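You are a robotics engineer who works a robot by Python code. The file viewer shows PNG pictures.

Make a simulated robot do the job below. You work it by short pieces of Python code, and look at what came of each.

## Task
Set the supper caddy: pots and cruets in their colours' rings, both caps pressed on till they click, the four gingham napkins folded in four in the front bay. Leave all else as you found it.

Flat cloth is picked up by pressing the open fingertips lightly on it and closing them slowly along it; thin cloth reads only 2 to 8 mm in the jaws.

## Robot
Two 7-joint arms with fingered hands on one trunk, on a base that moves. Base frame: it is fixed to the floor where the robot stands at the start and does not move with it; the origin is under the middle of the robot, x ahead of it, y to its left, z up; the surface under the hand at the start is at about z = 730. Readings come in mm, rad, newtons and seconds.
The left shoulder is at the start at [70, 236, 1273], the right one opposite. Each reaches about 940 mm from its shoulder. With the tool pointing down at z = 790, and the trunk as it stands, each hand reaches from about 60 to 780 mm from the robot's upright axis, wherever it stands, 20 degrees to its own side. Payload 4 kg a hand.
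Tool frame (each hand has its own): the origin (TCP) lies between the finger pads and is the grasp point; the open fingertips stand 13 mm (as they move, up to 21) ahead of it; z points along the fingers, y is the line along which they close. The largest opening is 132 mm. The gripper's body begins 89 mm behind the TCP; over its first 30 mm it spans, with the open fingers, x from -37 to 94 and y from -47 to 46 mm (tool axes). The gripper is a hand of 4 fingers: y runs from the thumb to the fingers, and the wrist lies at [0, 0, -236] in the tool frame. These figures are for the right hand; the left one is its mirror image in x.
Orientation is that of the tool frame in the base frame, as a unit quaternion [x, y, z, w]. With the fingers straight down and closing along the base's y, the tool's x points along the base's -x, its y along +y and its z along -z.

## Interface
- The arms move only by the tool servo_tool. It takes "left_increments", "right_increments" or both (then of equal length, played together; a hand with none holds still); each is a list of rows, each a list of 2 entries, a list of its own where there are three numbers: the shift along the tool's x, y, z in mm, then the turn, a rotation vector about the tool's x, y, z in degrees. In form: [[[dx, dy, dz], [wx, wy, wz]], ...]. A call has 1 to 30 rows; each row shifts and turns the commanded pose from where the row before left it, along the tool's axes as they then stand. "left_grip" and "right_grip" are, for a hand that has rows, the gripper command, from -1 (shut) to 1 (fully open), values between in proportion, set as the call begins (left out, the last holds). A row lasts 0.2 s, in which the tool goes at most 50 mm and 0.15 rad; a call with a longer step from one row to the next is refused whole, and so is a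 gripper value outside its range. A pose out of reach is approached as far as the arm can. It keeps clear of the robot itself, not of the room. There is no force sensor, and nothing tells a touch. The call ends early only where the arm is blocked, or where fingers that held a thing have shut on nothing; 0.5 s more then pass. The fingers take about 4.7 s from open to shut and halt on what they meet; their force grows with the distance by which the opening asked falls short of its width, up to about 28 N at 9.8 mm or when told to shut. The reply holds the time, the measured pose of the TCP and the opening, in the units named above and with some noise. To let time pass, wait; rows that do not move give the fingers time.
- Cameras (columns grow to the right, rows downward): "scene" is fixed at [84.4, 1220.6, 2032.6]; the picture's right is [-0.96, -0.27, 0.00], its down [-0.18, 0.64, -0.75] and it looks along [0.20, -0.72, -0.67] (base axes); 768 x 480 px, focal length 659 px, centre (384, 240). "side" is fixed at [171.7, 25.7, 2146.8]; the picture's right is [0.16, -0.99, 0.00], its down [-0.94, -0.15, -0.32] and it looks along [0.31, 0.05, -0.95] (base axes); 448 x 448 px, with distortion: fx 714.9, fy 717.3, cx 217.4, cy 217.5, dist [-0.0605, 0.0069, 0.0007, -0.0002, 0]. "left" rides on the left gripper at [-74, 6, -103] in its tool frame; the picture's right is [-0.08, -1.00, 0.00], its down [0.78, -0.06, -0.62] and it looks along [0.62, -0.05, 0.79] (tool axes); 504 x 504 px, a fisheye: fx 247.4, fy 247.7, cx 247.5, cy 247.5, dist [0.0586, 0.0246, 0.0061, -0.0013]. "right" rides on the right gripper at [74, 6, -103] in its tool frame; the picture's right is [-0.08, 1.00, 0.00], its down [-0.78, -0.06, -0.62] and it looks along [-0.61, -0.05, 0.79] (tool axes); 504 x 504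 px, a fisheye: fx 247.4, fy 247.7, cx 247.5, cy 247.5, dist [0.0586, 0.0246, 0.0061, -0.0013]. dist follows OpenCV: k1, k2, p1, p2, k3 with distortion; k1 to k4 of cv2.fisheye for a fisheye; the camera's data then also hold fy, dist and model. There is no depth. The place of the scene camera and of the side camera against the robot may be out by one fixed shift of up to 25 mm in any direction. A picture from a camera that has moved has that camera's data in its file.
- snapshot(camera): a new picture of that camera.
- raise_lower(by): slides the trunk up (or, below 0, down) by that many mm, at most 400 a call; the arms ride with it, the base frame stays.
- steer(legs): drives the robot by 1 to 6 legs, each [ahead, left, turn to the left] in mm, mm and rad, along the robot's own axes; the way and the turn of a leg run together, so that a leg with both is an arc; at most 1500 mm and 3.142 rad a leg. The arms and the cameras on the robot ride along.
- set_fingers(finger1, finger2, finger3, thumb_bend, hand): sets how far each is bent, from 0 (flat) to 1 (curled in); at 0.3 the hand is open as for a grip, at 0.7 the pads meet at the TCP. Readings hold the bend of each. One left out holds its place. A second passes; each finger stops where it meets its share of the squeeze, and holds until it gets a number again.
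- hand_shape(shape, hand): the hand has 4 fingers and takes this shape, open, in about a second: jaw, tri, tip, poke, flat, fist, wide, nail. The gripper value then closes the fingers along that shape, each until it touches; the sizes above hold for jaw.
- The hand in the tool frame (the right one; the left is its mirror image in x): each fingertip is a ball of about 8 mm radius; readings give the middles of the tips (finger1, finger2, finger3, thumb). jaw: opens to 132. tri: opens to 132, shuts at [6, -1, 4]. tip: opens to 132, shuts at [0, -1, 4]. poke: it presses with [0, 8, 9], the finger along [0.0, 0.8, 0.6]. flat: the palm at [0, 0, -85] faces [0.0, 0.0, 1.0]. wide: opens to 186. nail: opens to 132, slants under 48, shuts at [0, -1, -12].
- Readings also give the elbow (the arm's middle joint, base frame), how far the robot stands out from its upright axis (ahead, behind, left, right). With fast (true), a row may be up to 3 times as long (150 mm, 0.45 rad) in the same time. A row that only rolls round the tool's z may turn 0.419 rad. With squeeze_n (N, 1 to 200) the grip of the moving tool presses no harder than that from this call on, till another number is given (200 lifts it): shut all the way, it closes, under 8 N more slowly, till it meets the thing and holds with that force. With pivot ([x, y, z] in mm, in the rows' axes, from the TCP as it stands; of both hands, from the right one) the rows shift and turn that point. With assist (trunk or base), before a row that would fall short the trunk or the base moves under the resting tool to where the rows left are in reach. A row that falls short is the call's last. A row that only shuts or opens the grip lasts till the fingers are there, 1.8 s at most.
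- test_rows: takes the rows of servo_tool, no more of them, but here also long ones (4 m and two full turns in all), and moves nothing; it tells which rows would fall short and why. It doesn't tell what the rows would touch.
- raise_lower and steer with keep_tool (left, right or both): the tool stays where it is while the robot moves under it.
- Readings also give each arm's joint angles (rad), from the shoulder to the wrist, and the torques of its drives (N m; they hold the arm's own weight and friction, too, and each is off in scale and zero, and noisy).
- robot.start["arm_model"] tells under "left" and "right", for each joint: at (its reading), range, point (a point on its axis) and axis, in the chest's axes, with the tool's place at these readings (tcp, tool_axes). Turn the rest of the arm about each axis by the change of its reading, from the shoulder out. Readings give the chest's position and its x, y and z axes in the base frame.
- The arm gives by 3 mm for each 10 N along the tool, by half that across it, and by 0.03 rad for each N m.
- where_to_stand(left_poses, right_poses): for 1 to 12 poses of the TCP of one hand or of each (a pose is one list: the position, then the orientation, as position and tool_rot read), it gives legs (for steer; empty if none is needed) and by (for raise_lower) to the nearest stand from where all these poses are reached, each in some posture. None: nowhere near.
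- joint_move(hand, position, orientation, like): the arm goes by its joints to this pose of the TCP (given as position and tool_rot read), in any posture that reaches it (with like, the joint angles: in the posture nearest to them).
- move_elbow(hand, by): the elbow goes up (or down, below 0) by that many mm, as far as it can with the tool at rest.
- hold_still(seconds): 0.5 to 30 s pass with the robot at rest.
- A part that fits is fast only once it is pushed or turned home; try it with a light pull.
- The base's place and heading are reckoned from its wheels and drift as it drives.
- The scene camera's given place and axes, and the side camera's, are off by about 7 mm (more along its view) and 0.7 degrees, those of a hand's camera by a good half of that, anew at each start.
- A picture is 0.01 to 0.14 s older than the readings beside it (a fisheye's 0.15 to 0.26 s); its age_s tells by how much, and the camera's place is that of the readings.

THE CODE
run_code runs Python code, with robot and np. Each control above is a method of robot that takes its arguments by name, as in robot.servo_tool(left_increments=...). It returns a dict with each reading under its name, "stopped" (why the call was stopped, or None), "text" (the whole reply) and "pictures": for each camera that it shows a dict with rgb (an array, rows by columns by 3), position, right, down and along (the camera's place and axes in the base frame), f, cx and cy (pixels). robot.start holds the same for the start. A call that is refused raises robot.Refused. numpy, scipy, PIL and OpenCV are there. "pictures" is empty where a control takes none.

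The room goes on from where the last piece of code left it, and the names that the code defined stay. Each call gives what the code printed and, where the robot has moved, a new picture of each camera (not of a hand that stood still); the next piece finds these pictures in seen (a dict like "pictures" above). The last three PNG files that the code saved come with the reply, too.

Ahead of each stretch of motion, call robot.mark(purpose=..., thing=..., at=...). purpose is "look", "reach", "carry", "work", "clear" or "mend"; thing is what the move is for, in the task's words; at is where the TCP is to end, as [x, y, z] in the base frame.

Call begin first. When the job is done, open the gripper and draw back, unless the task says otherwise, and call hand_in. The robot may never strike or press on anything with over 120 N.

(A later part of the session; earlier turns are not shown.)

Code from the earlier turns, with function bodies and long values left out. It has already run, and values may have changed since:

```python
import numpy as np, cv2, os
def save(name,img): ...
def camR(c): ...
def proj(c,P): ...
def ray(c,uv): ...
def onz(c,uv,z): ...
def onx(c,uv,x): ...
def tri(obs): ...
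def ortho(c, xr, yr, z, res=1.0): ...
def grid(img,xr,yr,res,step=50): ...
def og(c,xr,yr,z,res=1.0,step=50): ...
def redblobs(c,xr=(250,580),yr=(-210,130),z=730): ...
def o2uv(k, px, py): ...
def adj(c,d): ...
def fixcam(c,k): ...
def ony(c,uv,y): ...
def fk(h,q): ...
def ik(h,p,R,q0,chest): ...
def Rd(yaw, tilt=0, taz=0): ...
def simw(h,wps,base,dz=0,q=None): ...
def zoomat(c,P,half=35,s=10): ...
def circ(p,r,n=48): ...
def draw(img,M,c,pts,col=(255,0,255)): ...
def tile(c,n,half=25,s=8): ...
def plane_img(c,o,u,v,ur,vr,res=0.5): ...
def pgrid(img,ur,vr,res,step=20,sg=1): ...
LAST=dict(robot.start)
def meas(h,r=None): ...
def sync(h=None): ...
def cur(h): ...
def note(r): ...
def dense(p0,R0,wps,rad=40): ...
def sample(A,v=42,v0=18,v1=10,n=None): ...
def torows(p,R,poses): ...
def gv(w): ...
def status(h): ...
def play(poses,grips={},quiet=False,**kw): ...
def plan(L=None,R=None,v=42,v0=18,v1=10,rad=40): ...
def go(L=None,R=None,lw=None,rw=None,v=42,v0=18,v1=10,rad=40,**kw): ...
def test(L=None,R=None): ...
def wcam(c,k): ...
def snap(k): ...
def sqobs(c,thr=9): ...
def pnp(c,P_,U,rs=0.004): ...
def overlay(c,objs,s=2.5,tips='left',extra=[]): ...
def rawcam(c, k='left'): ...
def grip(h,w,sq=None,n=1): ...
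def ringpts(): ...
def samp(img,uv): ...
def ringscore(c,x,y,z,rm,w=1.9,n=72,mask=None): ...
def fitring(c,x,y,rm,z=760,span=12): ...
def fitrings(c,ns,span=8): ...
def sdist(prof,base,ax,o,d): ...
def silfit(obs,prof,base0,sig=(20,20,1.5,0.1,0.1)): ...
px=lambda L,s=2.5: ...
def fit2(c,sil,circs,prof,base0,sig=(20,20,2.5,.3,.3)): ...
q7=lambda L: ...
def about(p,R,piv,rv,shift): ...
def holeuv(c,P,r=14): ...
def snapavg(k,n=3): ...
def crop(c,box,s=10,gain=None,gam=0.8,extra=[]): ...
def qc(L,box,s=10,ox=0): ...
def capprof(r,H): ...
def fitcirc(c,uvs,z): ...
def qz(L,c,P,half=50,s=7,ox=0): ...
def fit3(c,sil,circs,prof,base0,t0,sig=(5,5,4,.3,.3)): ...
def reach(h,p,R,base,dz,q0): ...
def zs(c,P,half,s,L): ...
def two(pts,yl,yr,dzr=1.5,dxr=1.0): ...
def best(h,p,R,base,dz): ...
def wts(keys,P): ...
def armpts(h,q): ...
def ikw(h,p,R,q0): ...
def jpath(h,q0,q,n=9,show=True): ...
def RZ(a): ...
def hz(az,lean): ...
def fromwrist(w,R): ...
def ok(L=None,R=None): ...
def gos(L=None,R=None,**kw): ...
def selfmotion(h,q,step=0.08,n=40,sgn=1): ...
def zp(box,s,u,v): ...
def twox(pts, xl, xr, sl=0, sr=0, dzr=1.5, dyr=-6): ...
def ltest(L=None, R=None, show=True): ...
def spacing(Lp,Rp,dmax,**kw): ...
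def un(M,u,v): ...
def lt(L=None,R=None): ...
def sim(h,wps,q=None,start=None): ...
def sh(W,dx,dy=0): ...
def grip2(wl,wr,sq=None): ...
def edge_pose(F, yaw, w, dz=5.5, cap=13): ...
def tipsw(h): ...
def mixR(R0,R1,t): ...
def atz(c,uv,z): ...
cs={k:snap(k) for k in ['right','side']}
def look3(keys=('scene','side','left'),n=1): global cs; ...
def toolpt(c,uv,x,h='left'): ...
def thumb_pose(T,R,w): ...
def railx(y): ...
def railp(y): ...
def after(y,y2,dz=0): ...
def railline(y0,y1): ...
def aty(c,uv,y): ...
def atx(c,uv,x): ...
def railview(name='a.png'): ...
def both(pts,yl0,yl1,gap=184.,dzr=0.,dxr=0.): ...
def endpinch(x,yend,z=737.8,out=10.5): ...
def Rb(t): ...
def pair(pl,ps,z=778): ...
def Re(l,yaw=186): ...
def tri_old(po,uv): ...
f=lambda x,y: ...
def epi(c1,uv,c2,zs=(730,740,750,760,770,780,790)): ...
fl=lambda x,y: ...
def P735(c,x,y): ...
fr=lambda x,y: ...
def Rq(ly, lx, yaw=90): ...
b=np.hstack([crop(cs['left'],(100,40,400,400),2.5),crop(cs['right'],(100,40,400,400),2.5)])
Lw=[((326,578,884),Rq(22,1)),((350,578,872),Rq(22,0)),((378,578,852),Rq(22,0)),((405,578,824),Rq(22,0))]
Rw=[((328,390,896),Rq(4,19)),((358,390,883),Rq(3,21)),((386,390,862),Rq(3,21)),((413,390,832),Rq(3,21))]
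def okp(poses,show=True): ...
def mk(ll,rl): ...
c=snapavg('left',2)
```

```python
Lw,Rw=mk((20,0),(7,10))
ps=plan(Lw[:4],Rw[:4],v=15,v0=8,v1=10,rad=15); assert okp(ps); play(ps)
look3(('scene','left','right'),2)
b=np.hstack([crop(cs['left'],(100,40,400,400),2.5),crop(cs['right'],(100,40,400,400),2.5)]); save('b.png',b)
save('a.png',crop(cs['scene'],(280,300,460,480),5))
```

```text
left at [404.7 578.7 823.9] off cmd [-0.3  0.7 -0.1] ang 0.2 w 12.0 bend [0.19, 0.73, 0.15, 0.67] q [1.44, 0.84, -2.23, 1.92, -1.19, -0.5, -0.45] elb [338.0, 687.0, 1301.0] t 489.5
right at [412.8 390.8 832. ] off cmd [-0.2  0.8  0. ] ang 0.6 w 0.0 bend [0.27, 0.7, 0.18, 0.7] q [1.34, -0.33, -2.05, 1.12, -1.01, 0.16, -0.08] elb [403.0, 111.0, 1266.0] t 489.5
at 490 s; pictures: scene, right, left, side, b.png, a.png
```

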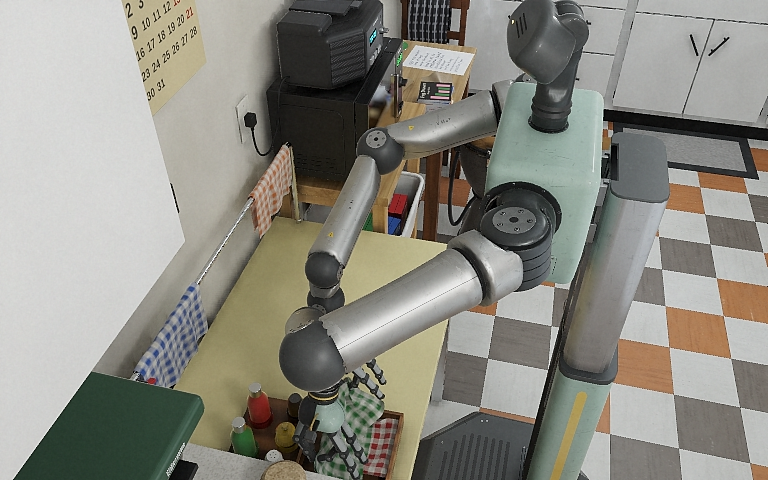

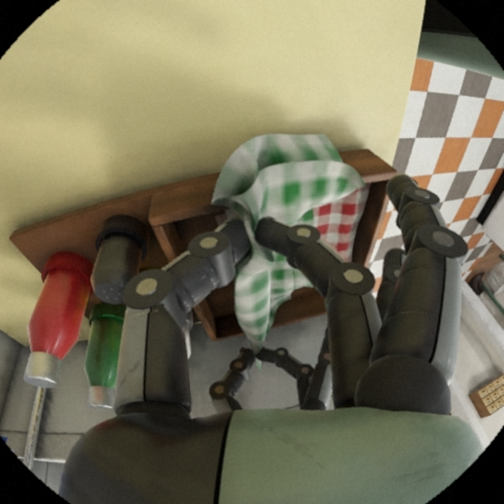

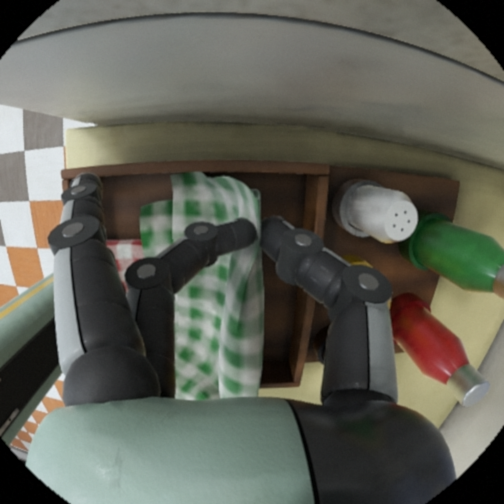

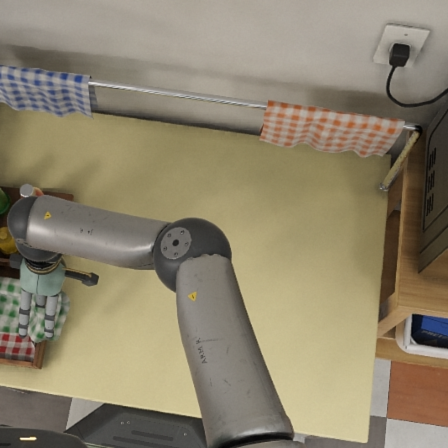

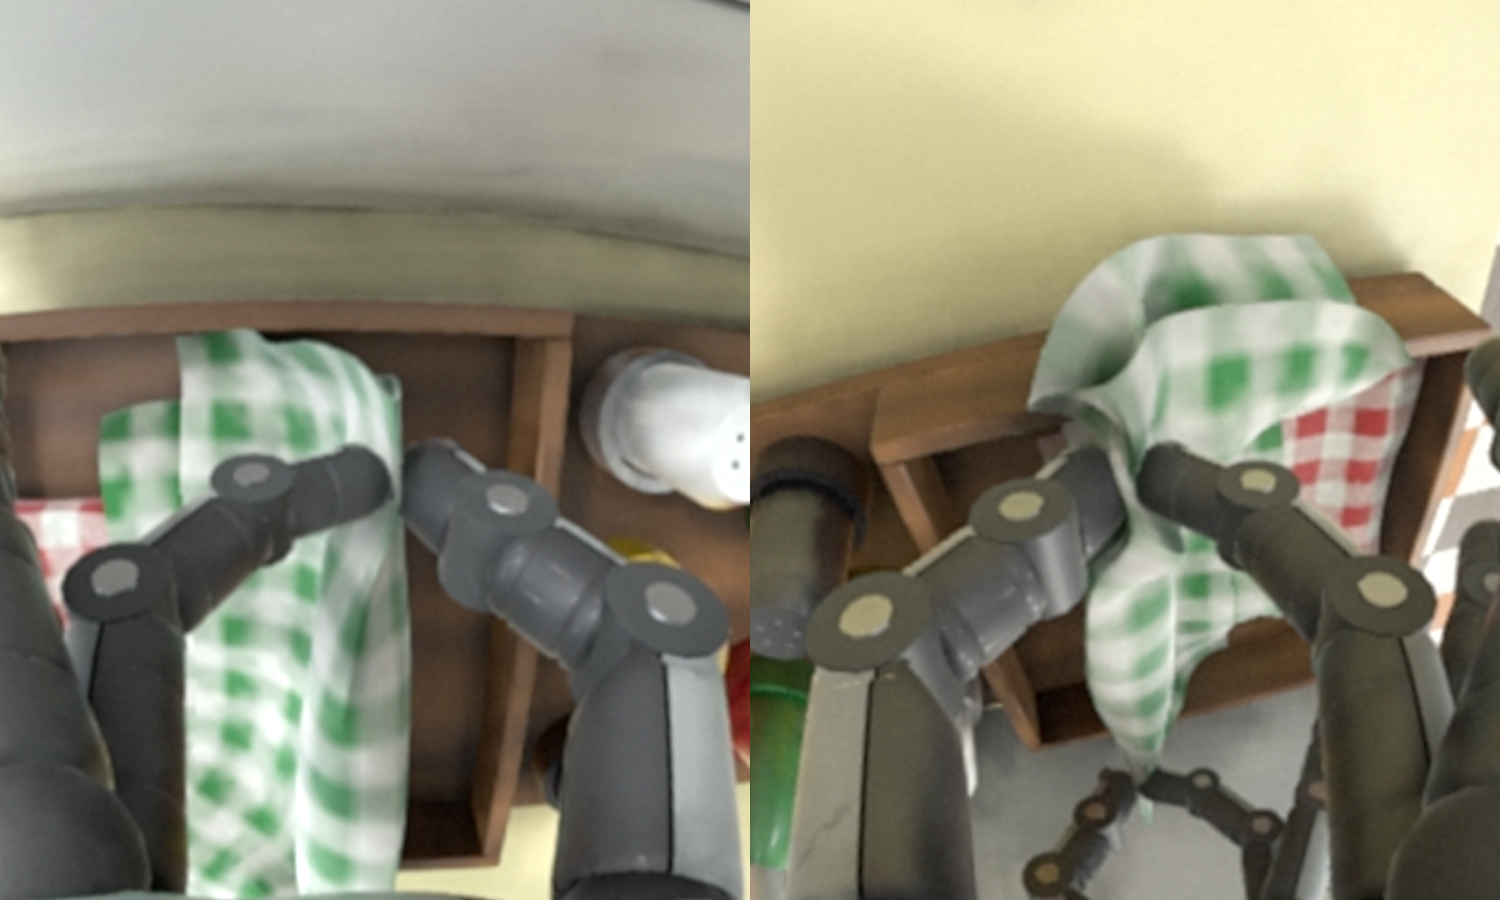

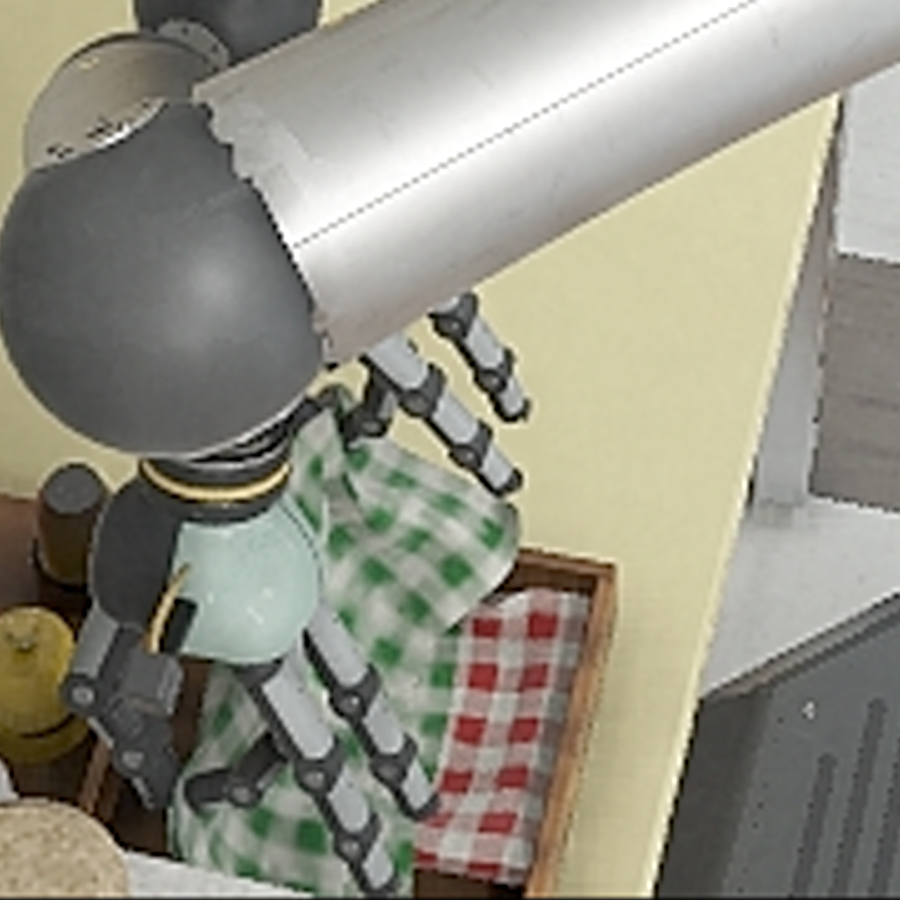

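```python
Lw=[((418,573,805),Rq(20,1)),((425,570,791),Rq(20,2))]; Rw=[((426,384,812),Rq(7,10)),((434,383,794),Rq(8,10))]
ps=plan(Lw,Rw,v=12,v0=8,v1=7,rad=10); assert okp(ps); play(ps)
look3(('scene','left','right','side'),2)
save('a.png',og(cs['right'],(270,480),(330,520),778,res=0.2,step=20))
save('b.png',og(cs['left'],(270,480),(430,640),755,res=0.22,step=20))
save('c.png',crop(cs['scene'],(290,350,420,480),7))
```

```text
left at [424.5 570.4 790.4] off cmd [-0.5  0.4 -0.6] ang 0.3 w 12.0 bend [0.19, 0.73, 0.15, 0.67] q [1.35, 0.76, -2.19, 1.74, -1.15, -0.45, -0.53] elb [352.0, 664.0, 1276.0] t 491.3
right at [434.2 383.  793.2] off cmd [ 0.2  0.  -0.8] ang 0.4 w 0.0 bend [0.27, 0.7, 0.18, 0.7] q [1.25, -0.34, -2.09, 0.95, -0.97, 0.18, -0.2] elb [392.0, 114.0, 1238.0] t 491.3
at 491 s; pictures: scene, right, left, side, a.png, b.png, c.png
```

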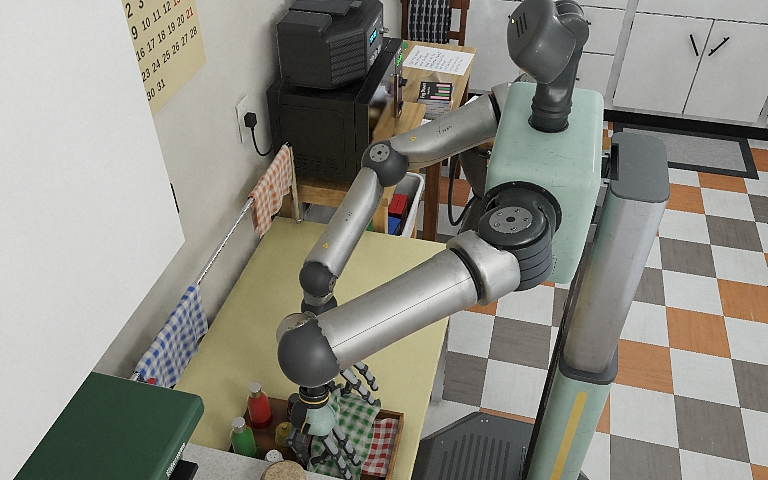

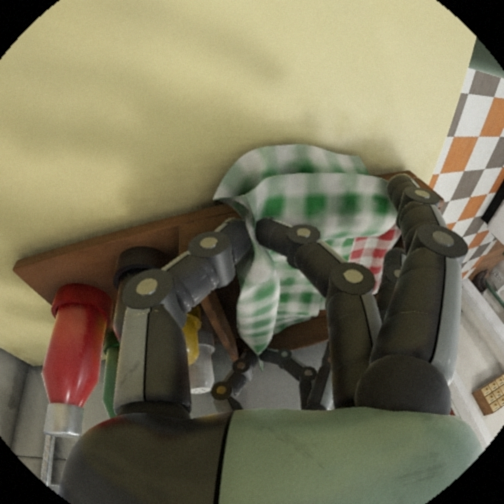

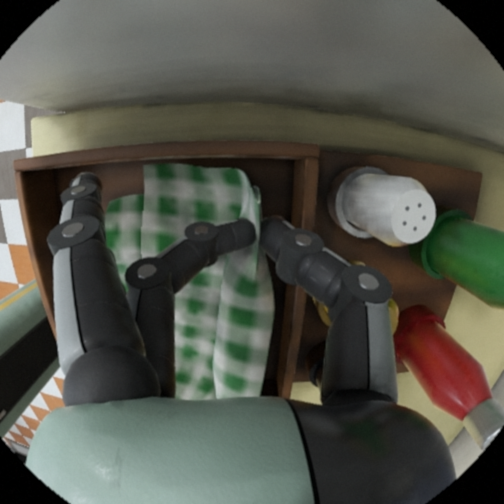

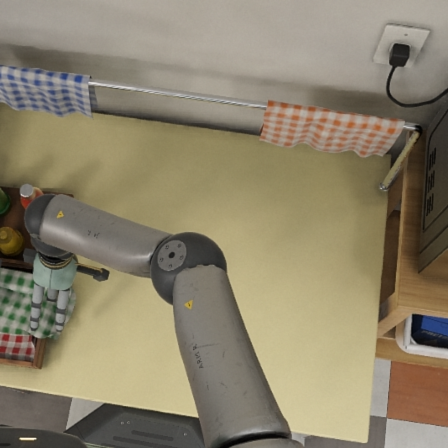

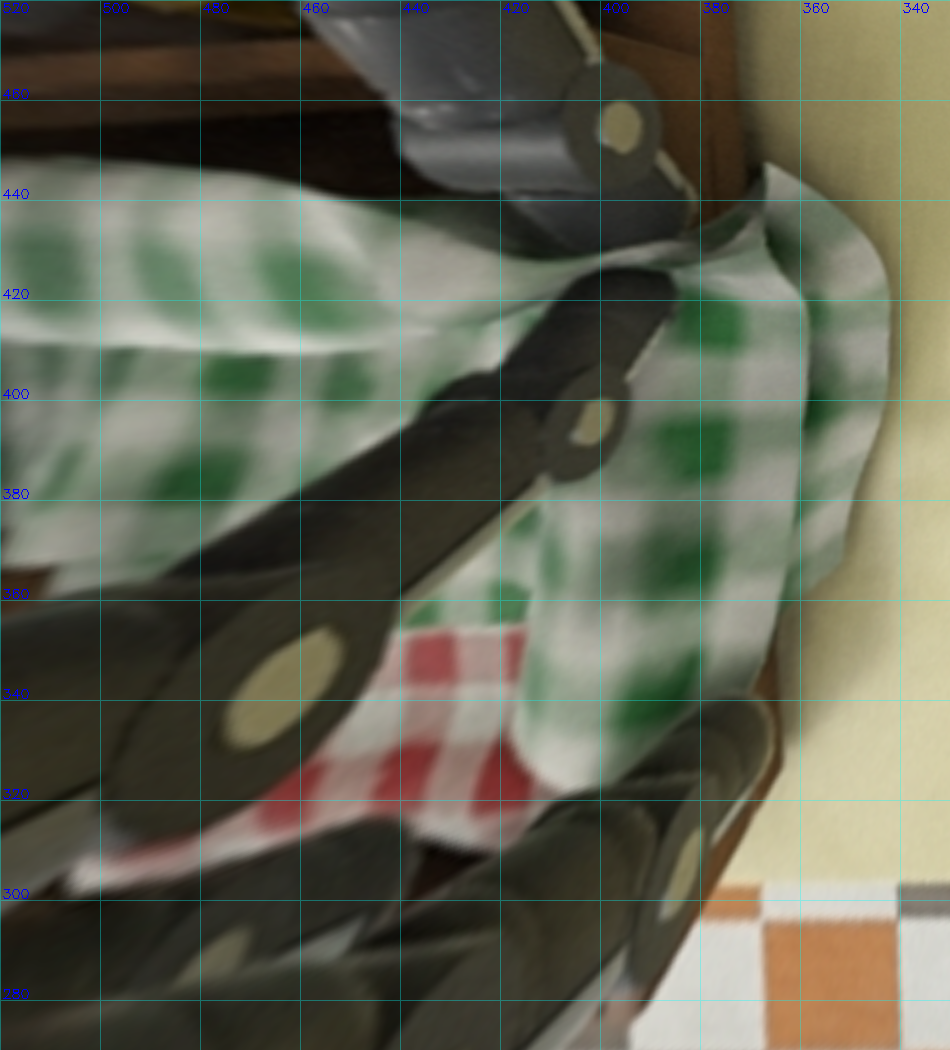

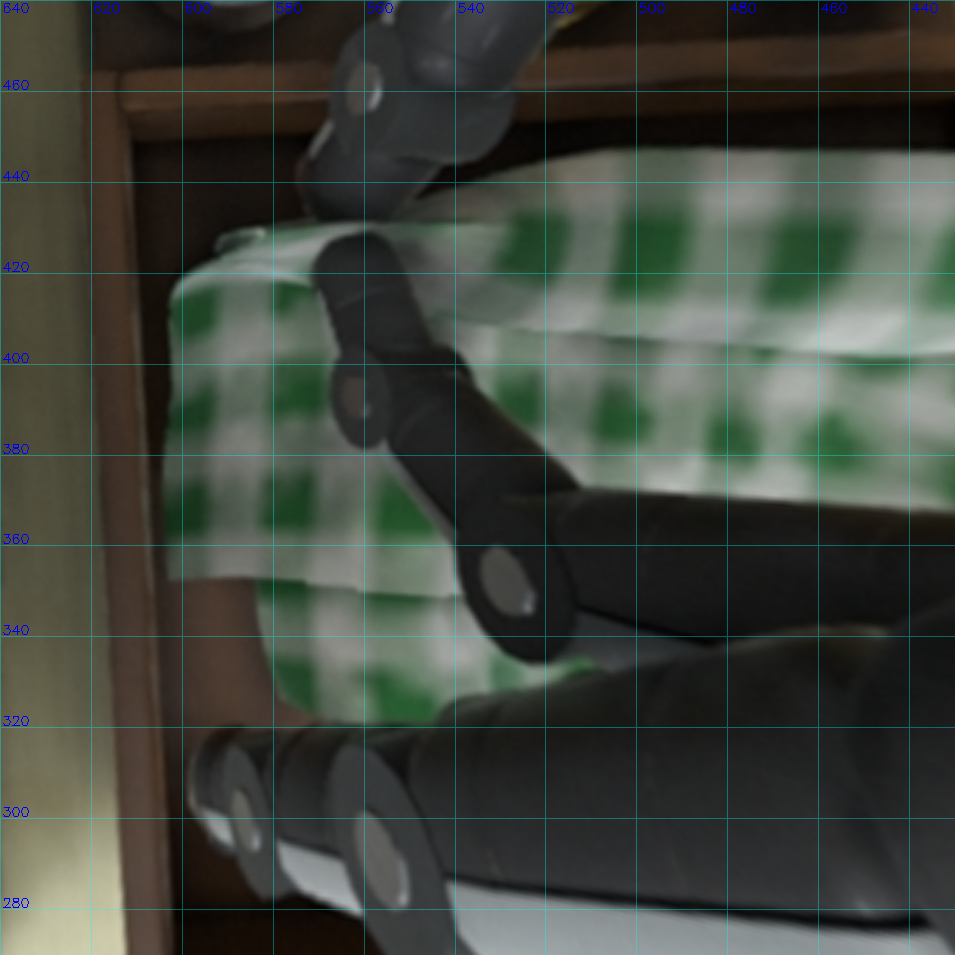

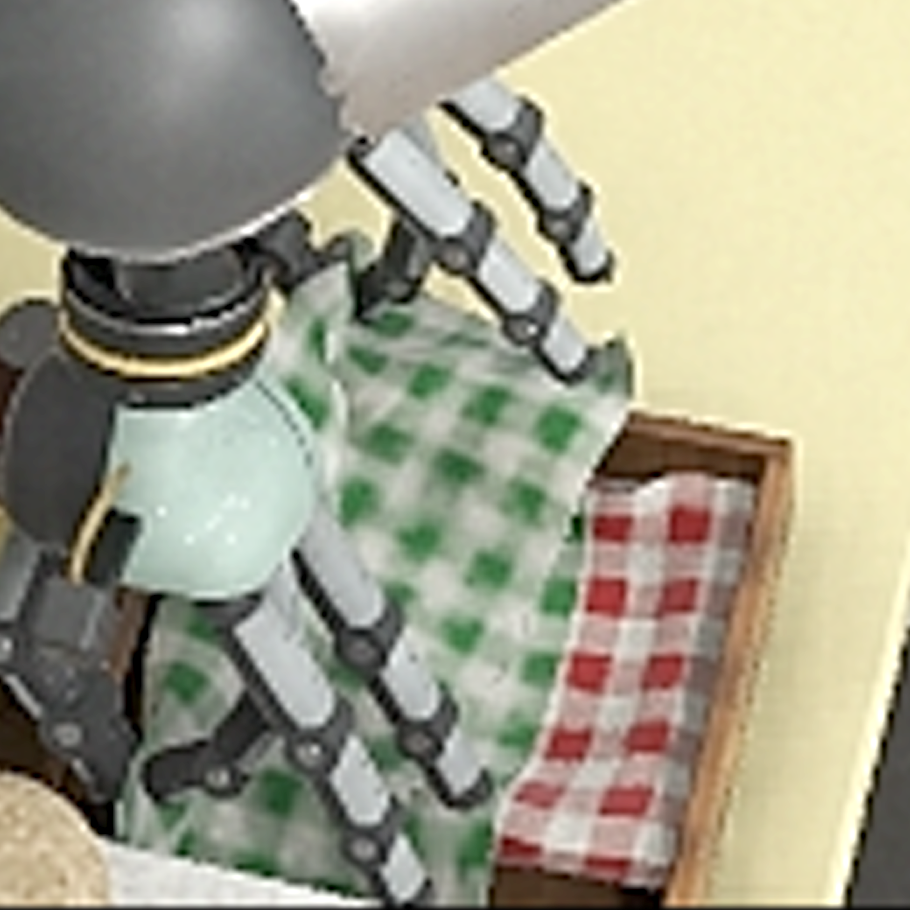

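```python
robot.mark(purpose='clear',thing='green napkin',at=[410,575,830])
grip2(14,14)
Lw=[((424,571,808),Rq(20,4)),((395,575,825),Rq(20,14))]; Rw=[((440,380,815),Rq(8,10)),((445,330,860),Rq(6,8))]
ps=plan(Lw,Rw,v=22,v0=10,v1=12,rad=12); assert okp(ps); play(ps)
look3(('scene','left','right','side'),2)
save('a.png',og(cs['right'],(270,480),(330,520),770,res=0.2,step=20))
save('b.png',og(cs['left'],(270,480),(430,640),752,res=0.22,step=20))
save('c.png',crop(cs['scene'],(290,350,420,480),7))
```

```text
w 14.4 15.2 [0.04, 0.66, 0.04, 0.66] [0.05, 0.66, 0.05, 0.65] None 492.7
left at [395.1 575.6 825.2] off cmd [0.1 0.6 0.2] ang 0.3 w 14.4 bend [0.05, 0.66, 0.04, 0.66] q [1.4, 0.76, -2.15, 1.73, -1.32, -0.22, -0.54] elb [356.0, 664.0, 1290.0] t 494.5
right at [445.4 330.  860.4] off cmd [0.4 0.  0.4] ang 0.3 w 14.8 bend [0.02, 0.66, 0.05, 0.65] q [1.41, -0.14, -1.98, 1.31, -1.07, 0.08, -0.1] elb [428.0, 50.0, 1286.0] t 494.5
at 495 s; pictures: scene, right, left, side, a.png, b.png, c.png
```

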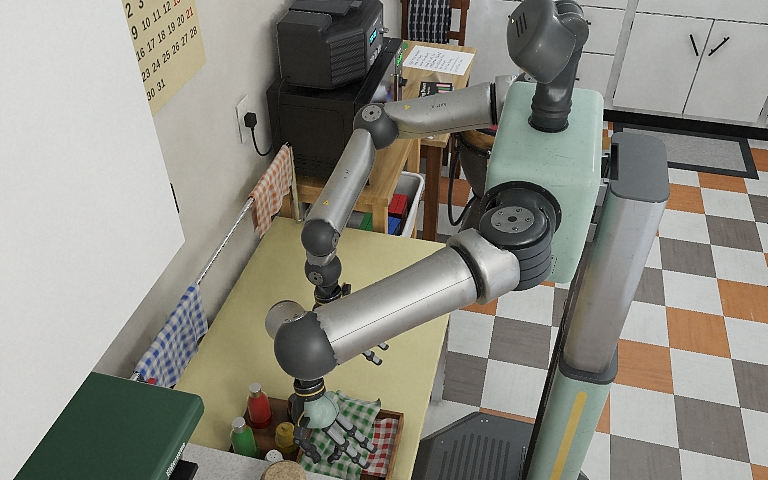

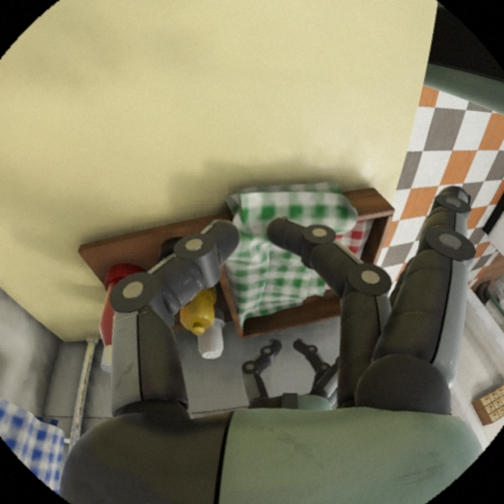

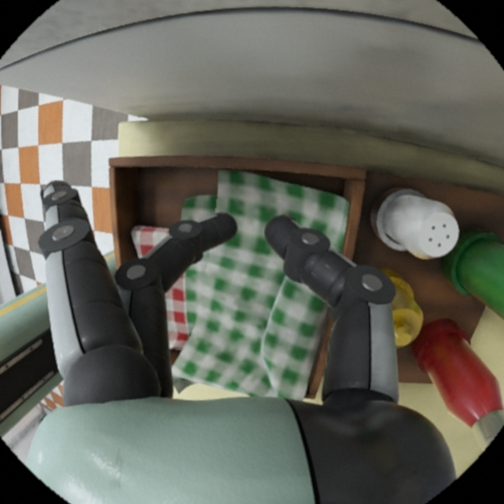

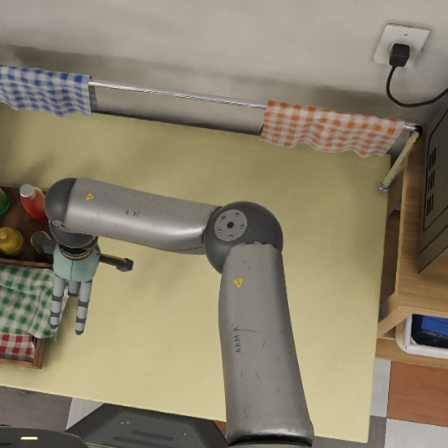

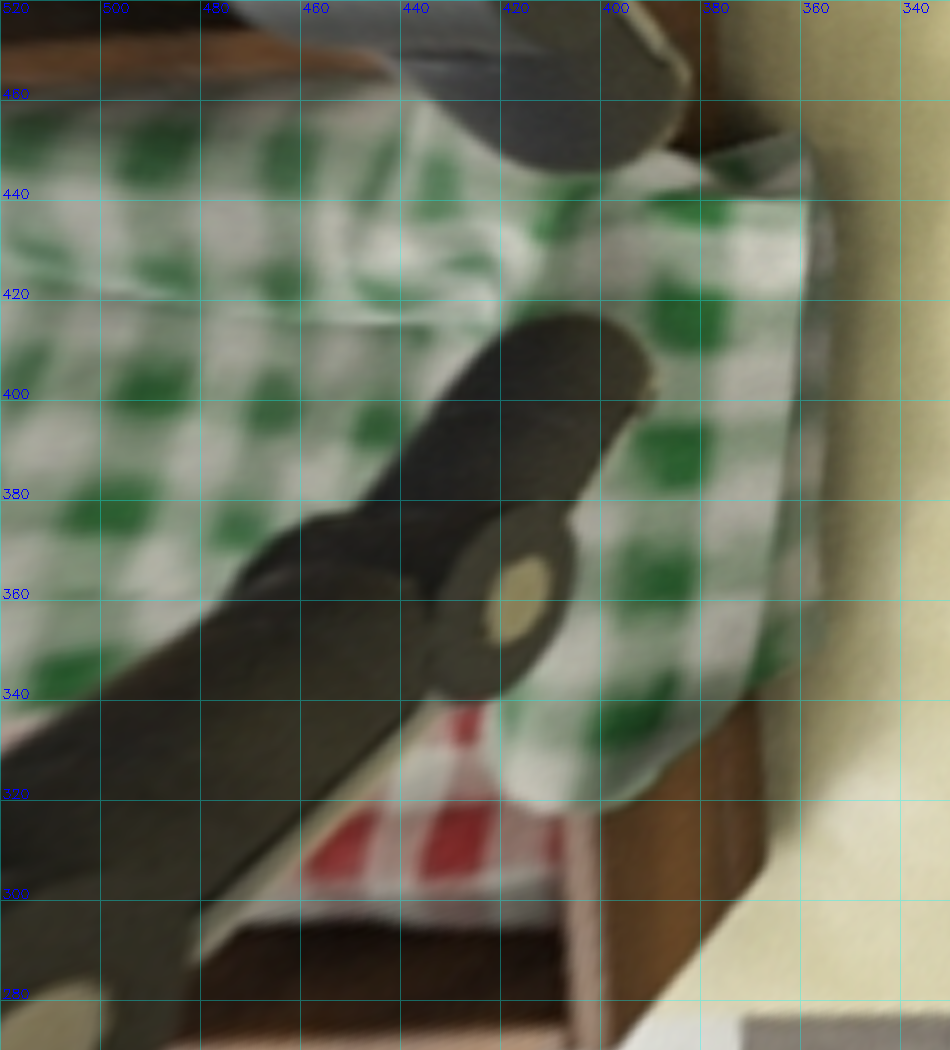

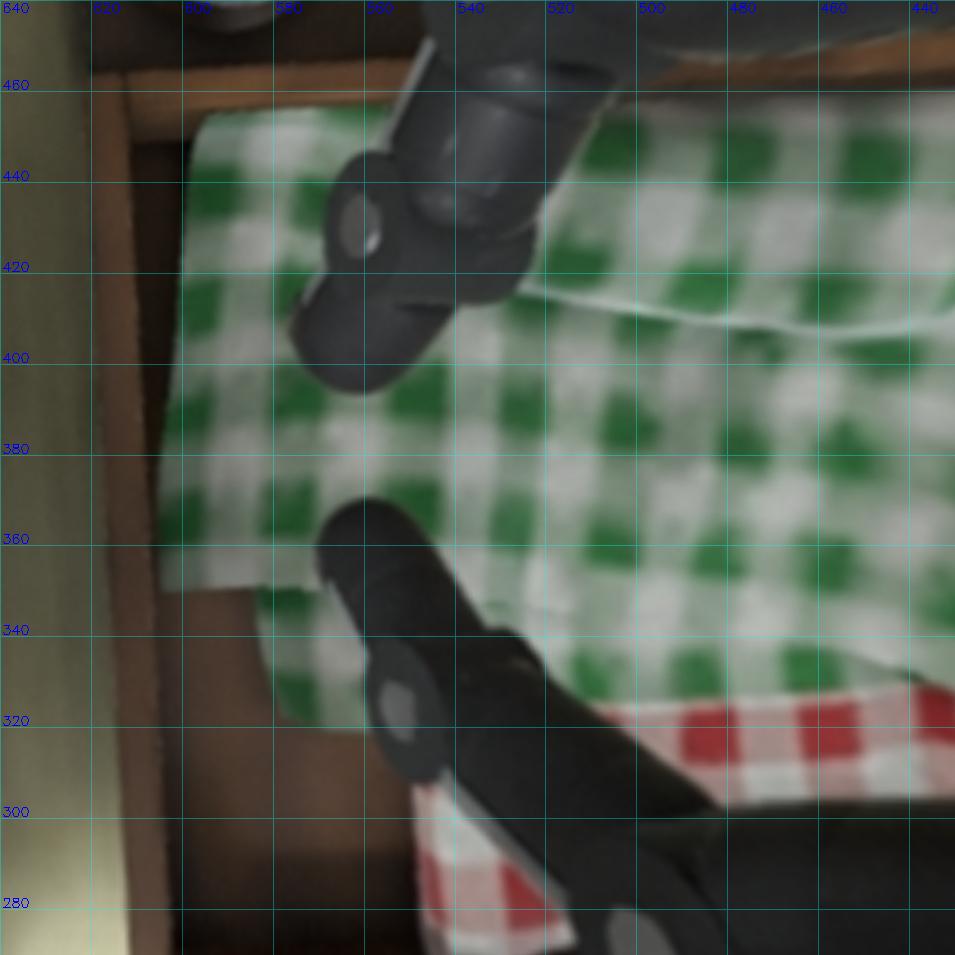

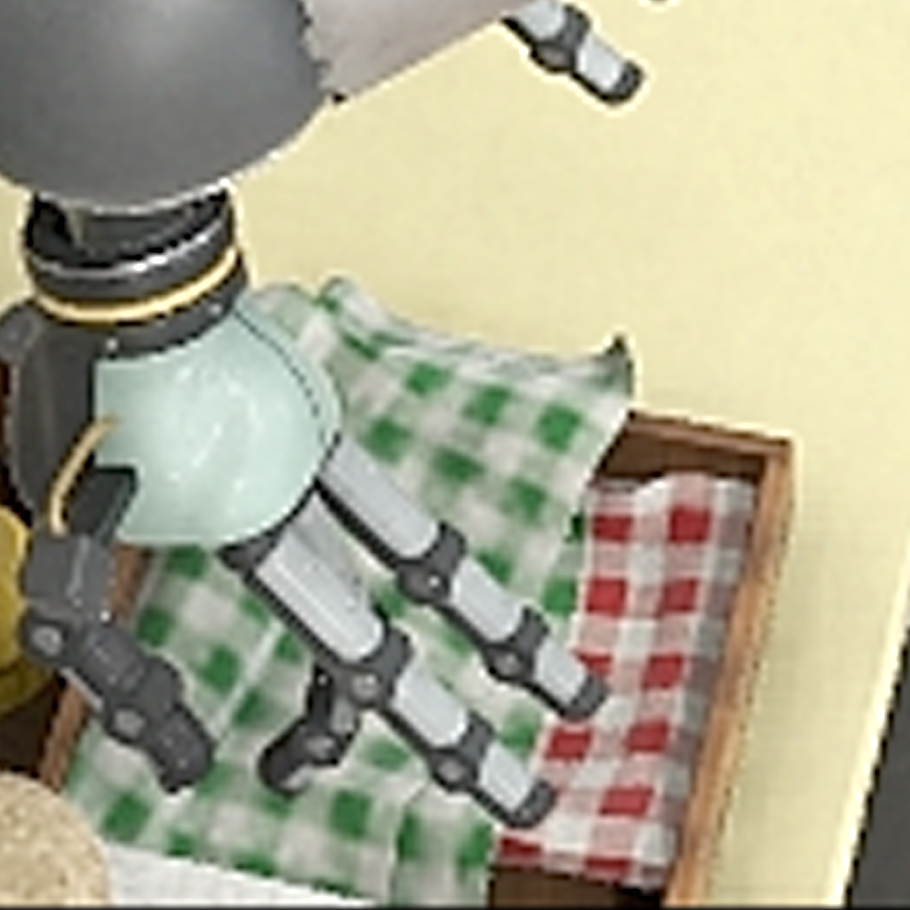

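```python
robot.mark(purpose='work',thing='green napkin (square the top ply)',at=[322,582,765])
Rs=Rq(17,24)
wp=[thumb_pose((368,588,785),Rs,14),thumb_pose((365,589,756),Rs,14)]
print([w[0].round() for w in wp]); 
for t in [(23,100,-12),(-23,100,-12),(0,15,5)]: print((wp[1][0]+Rs@np.array(t)).round())
gos(L=wp,v=20,v0=10,v1=5,rad=12); tipsw('left')
look3(('left',),2); save('a.png',crop(cs['left'],(130,130,380,330),4))
```

```text
[array([355., 586., 796.]), array([352., 587., 767.])]
[264. 555. 811.]
[267. 599. 824.]
[336. 587. 768.]
left at [351.2 586.7 766.8] off cmd [-0.5 -0.   0.3] ang 0.2 w 14.4 bend [0.02, 0.66, 0.04, 0.66] q [1.25, 0.72, -2.17, 1.52, -1.25, -0.1, -0.7] elb [352.0, 652.0, 1249.0] t 496.1
tool [ 0.3 14.4  4.7] [  0.5 -15.9   3.1] world F [336.1 586.9 768.4] T [364.4 588.  757.6]
at 496 s; pictures: scene, left, side, a.png
```

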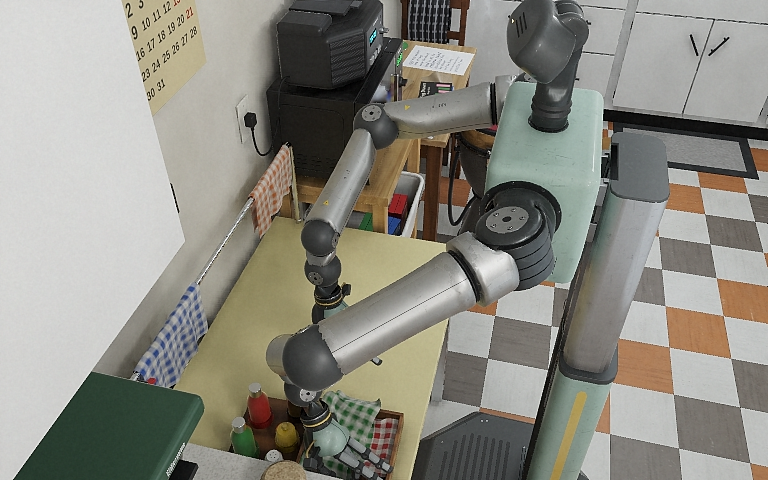

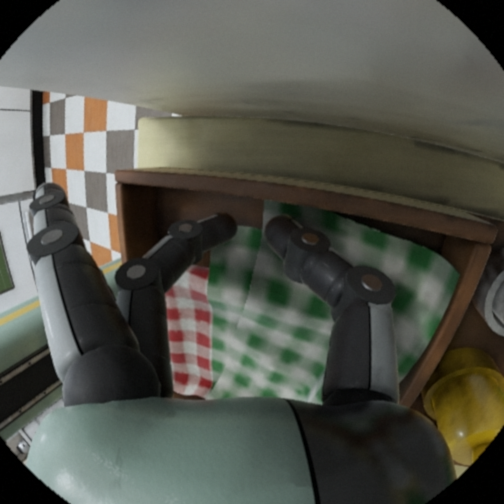

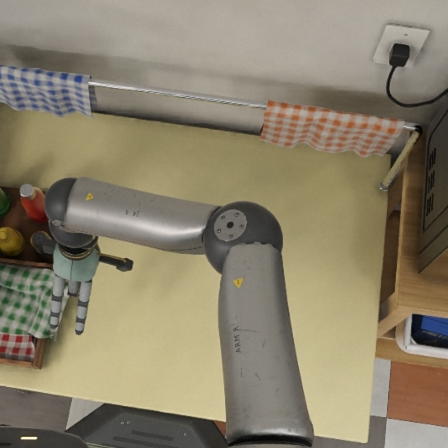

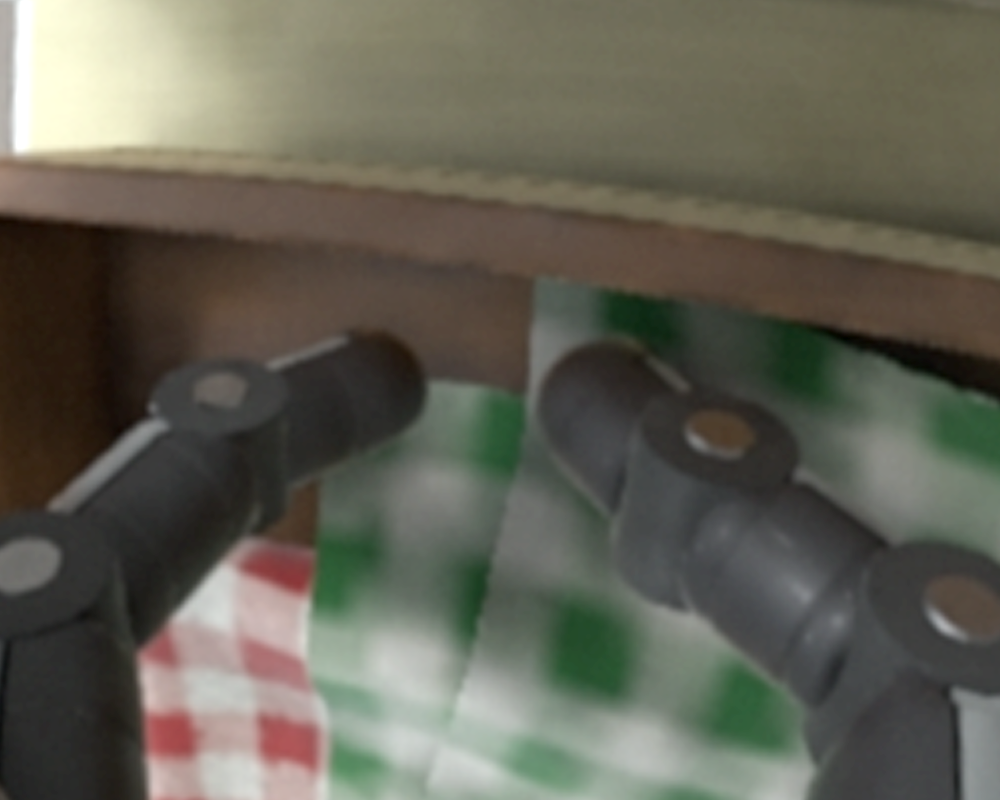

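```python
gos(L=[thumb_pose((337,578,756.7),Rs,14)],v=7,v0=5,v1=5); tipsw('left')
look3(('left','right','scene'),2); save('a.png',crop(cs['left'],(100,130,480,400),3))
save('b.png',og(cs['right'],(270,480),(330,520),770,res=0.25,step=20))
save('c.png',crop(cs['scene'],(290,350,420,480),7))
```

```text
left at [323.3 575.6 767.3] off cmd [-0.4 -0.1  0.1] ang 0.0 w 14.4 bend [0.01, 0.66, 0.04, 0.66] q [1.25, 0.74, -2.2, 1.63, -1.23, -0.14, -0.62] elb [348.0, 658.0, 1249.0] t 497.4
tool [ 0.3 14.4  4.7] [  0.3 -16.9   3.4] world F [308.2 575.8 768.9] T [337.4 577.3 757.5]
at 497 s; pictures: scene, left, side, a.png, b.png, c.png
```

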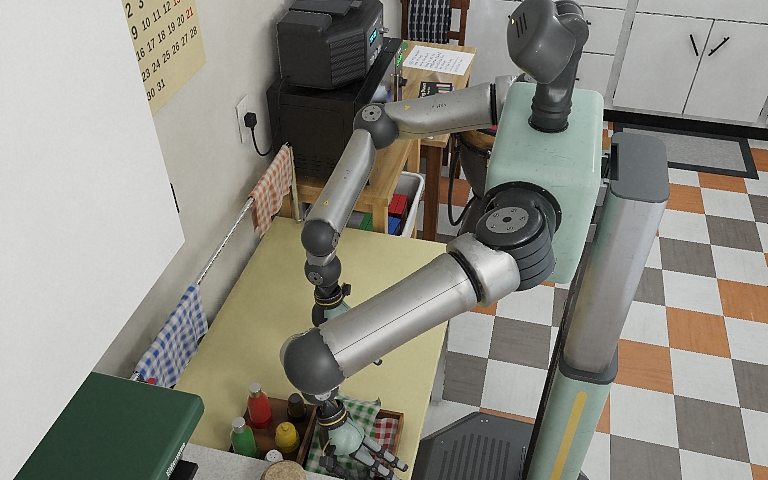

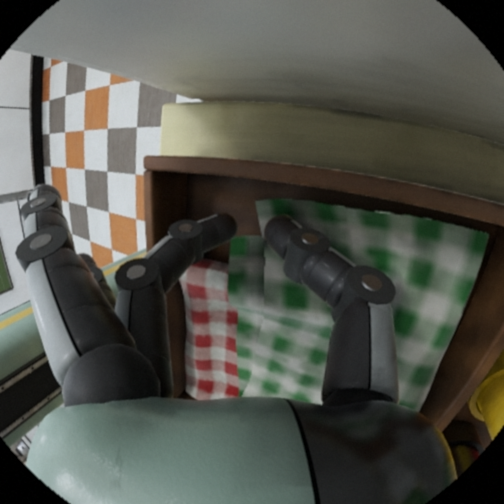

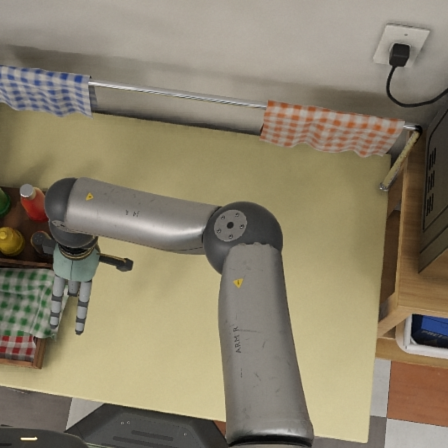

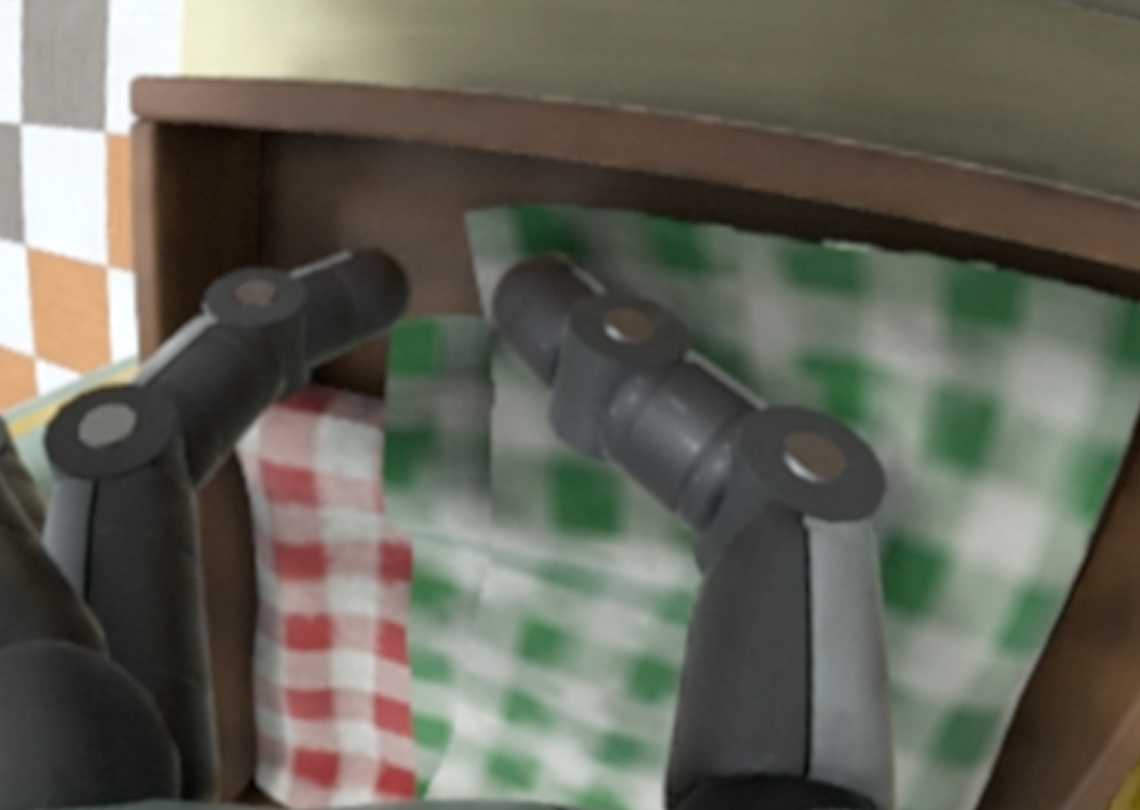

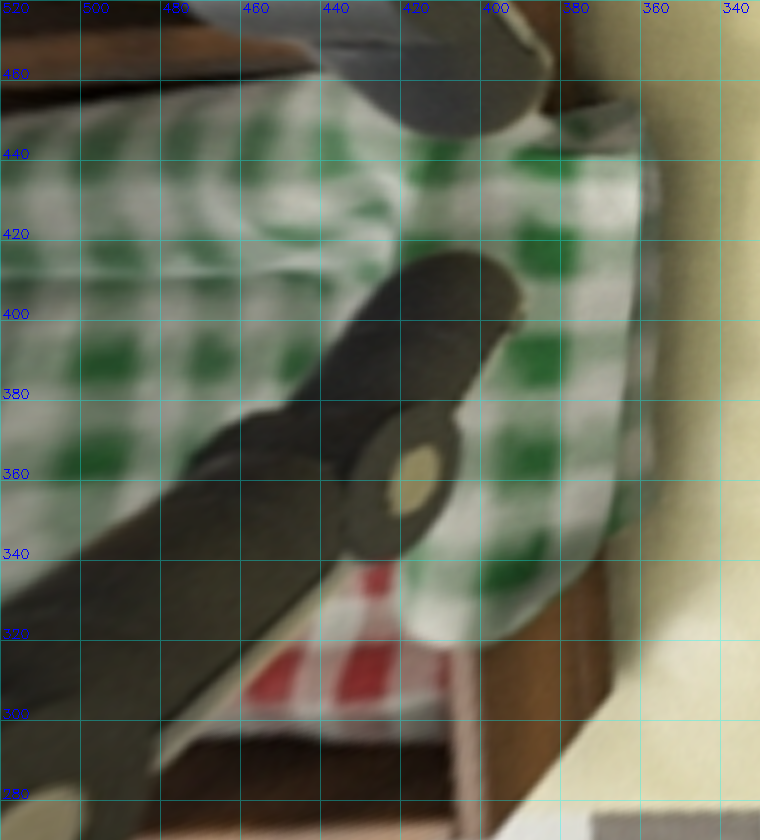

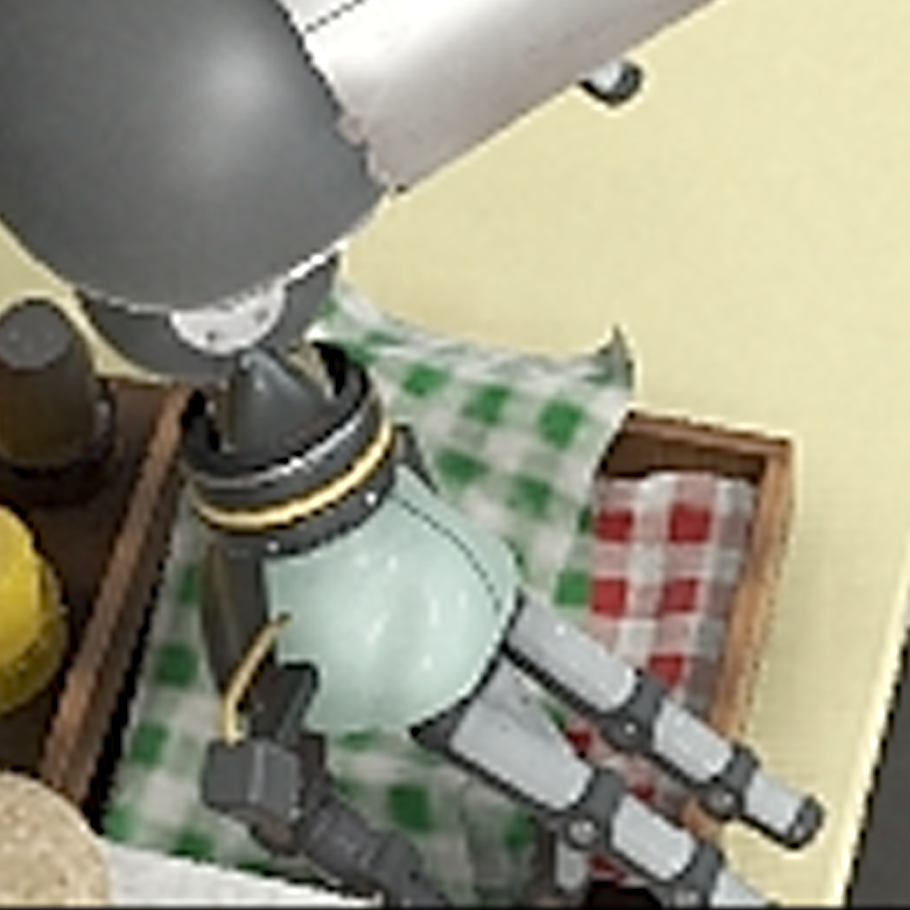

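```python
c=cs['left']; print(c['position'])
save('a.png',og(c,(265,470),(440,630),748,res=0.2,step=20))
save('b.png',og(snapavg('side',3),(265,480),(340,500),765,res=0.22,step=20))
save('c.png',crop(cs['right'],(210,160,380,300),6))
```

```text
[363.4 614.5 879.5]
at 497 s; pictures: a.png, b.png, c.png
```

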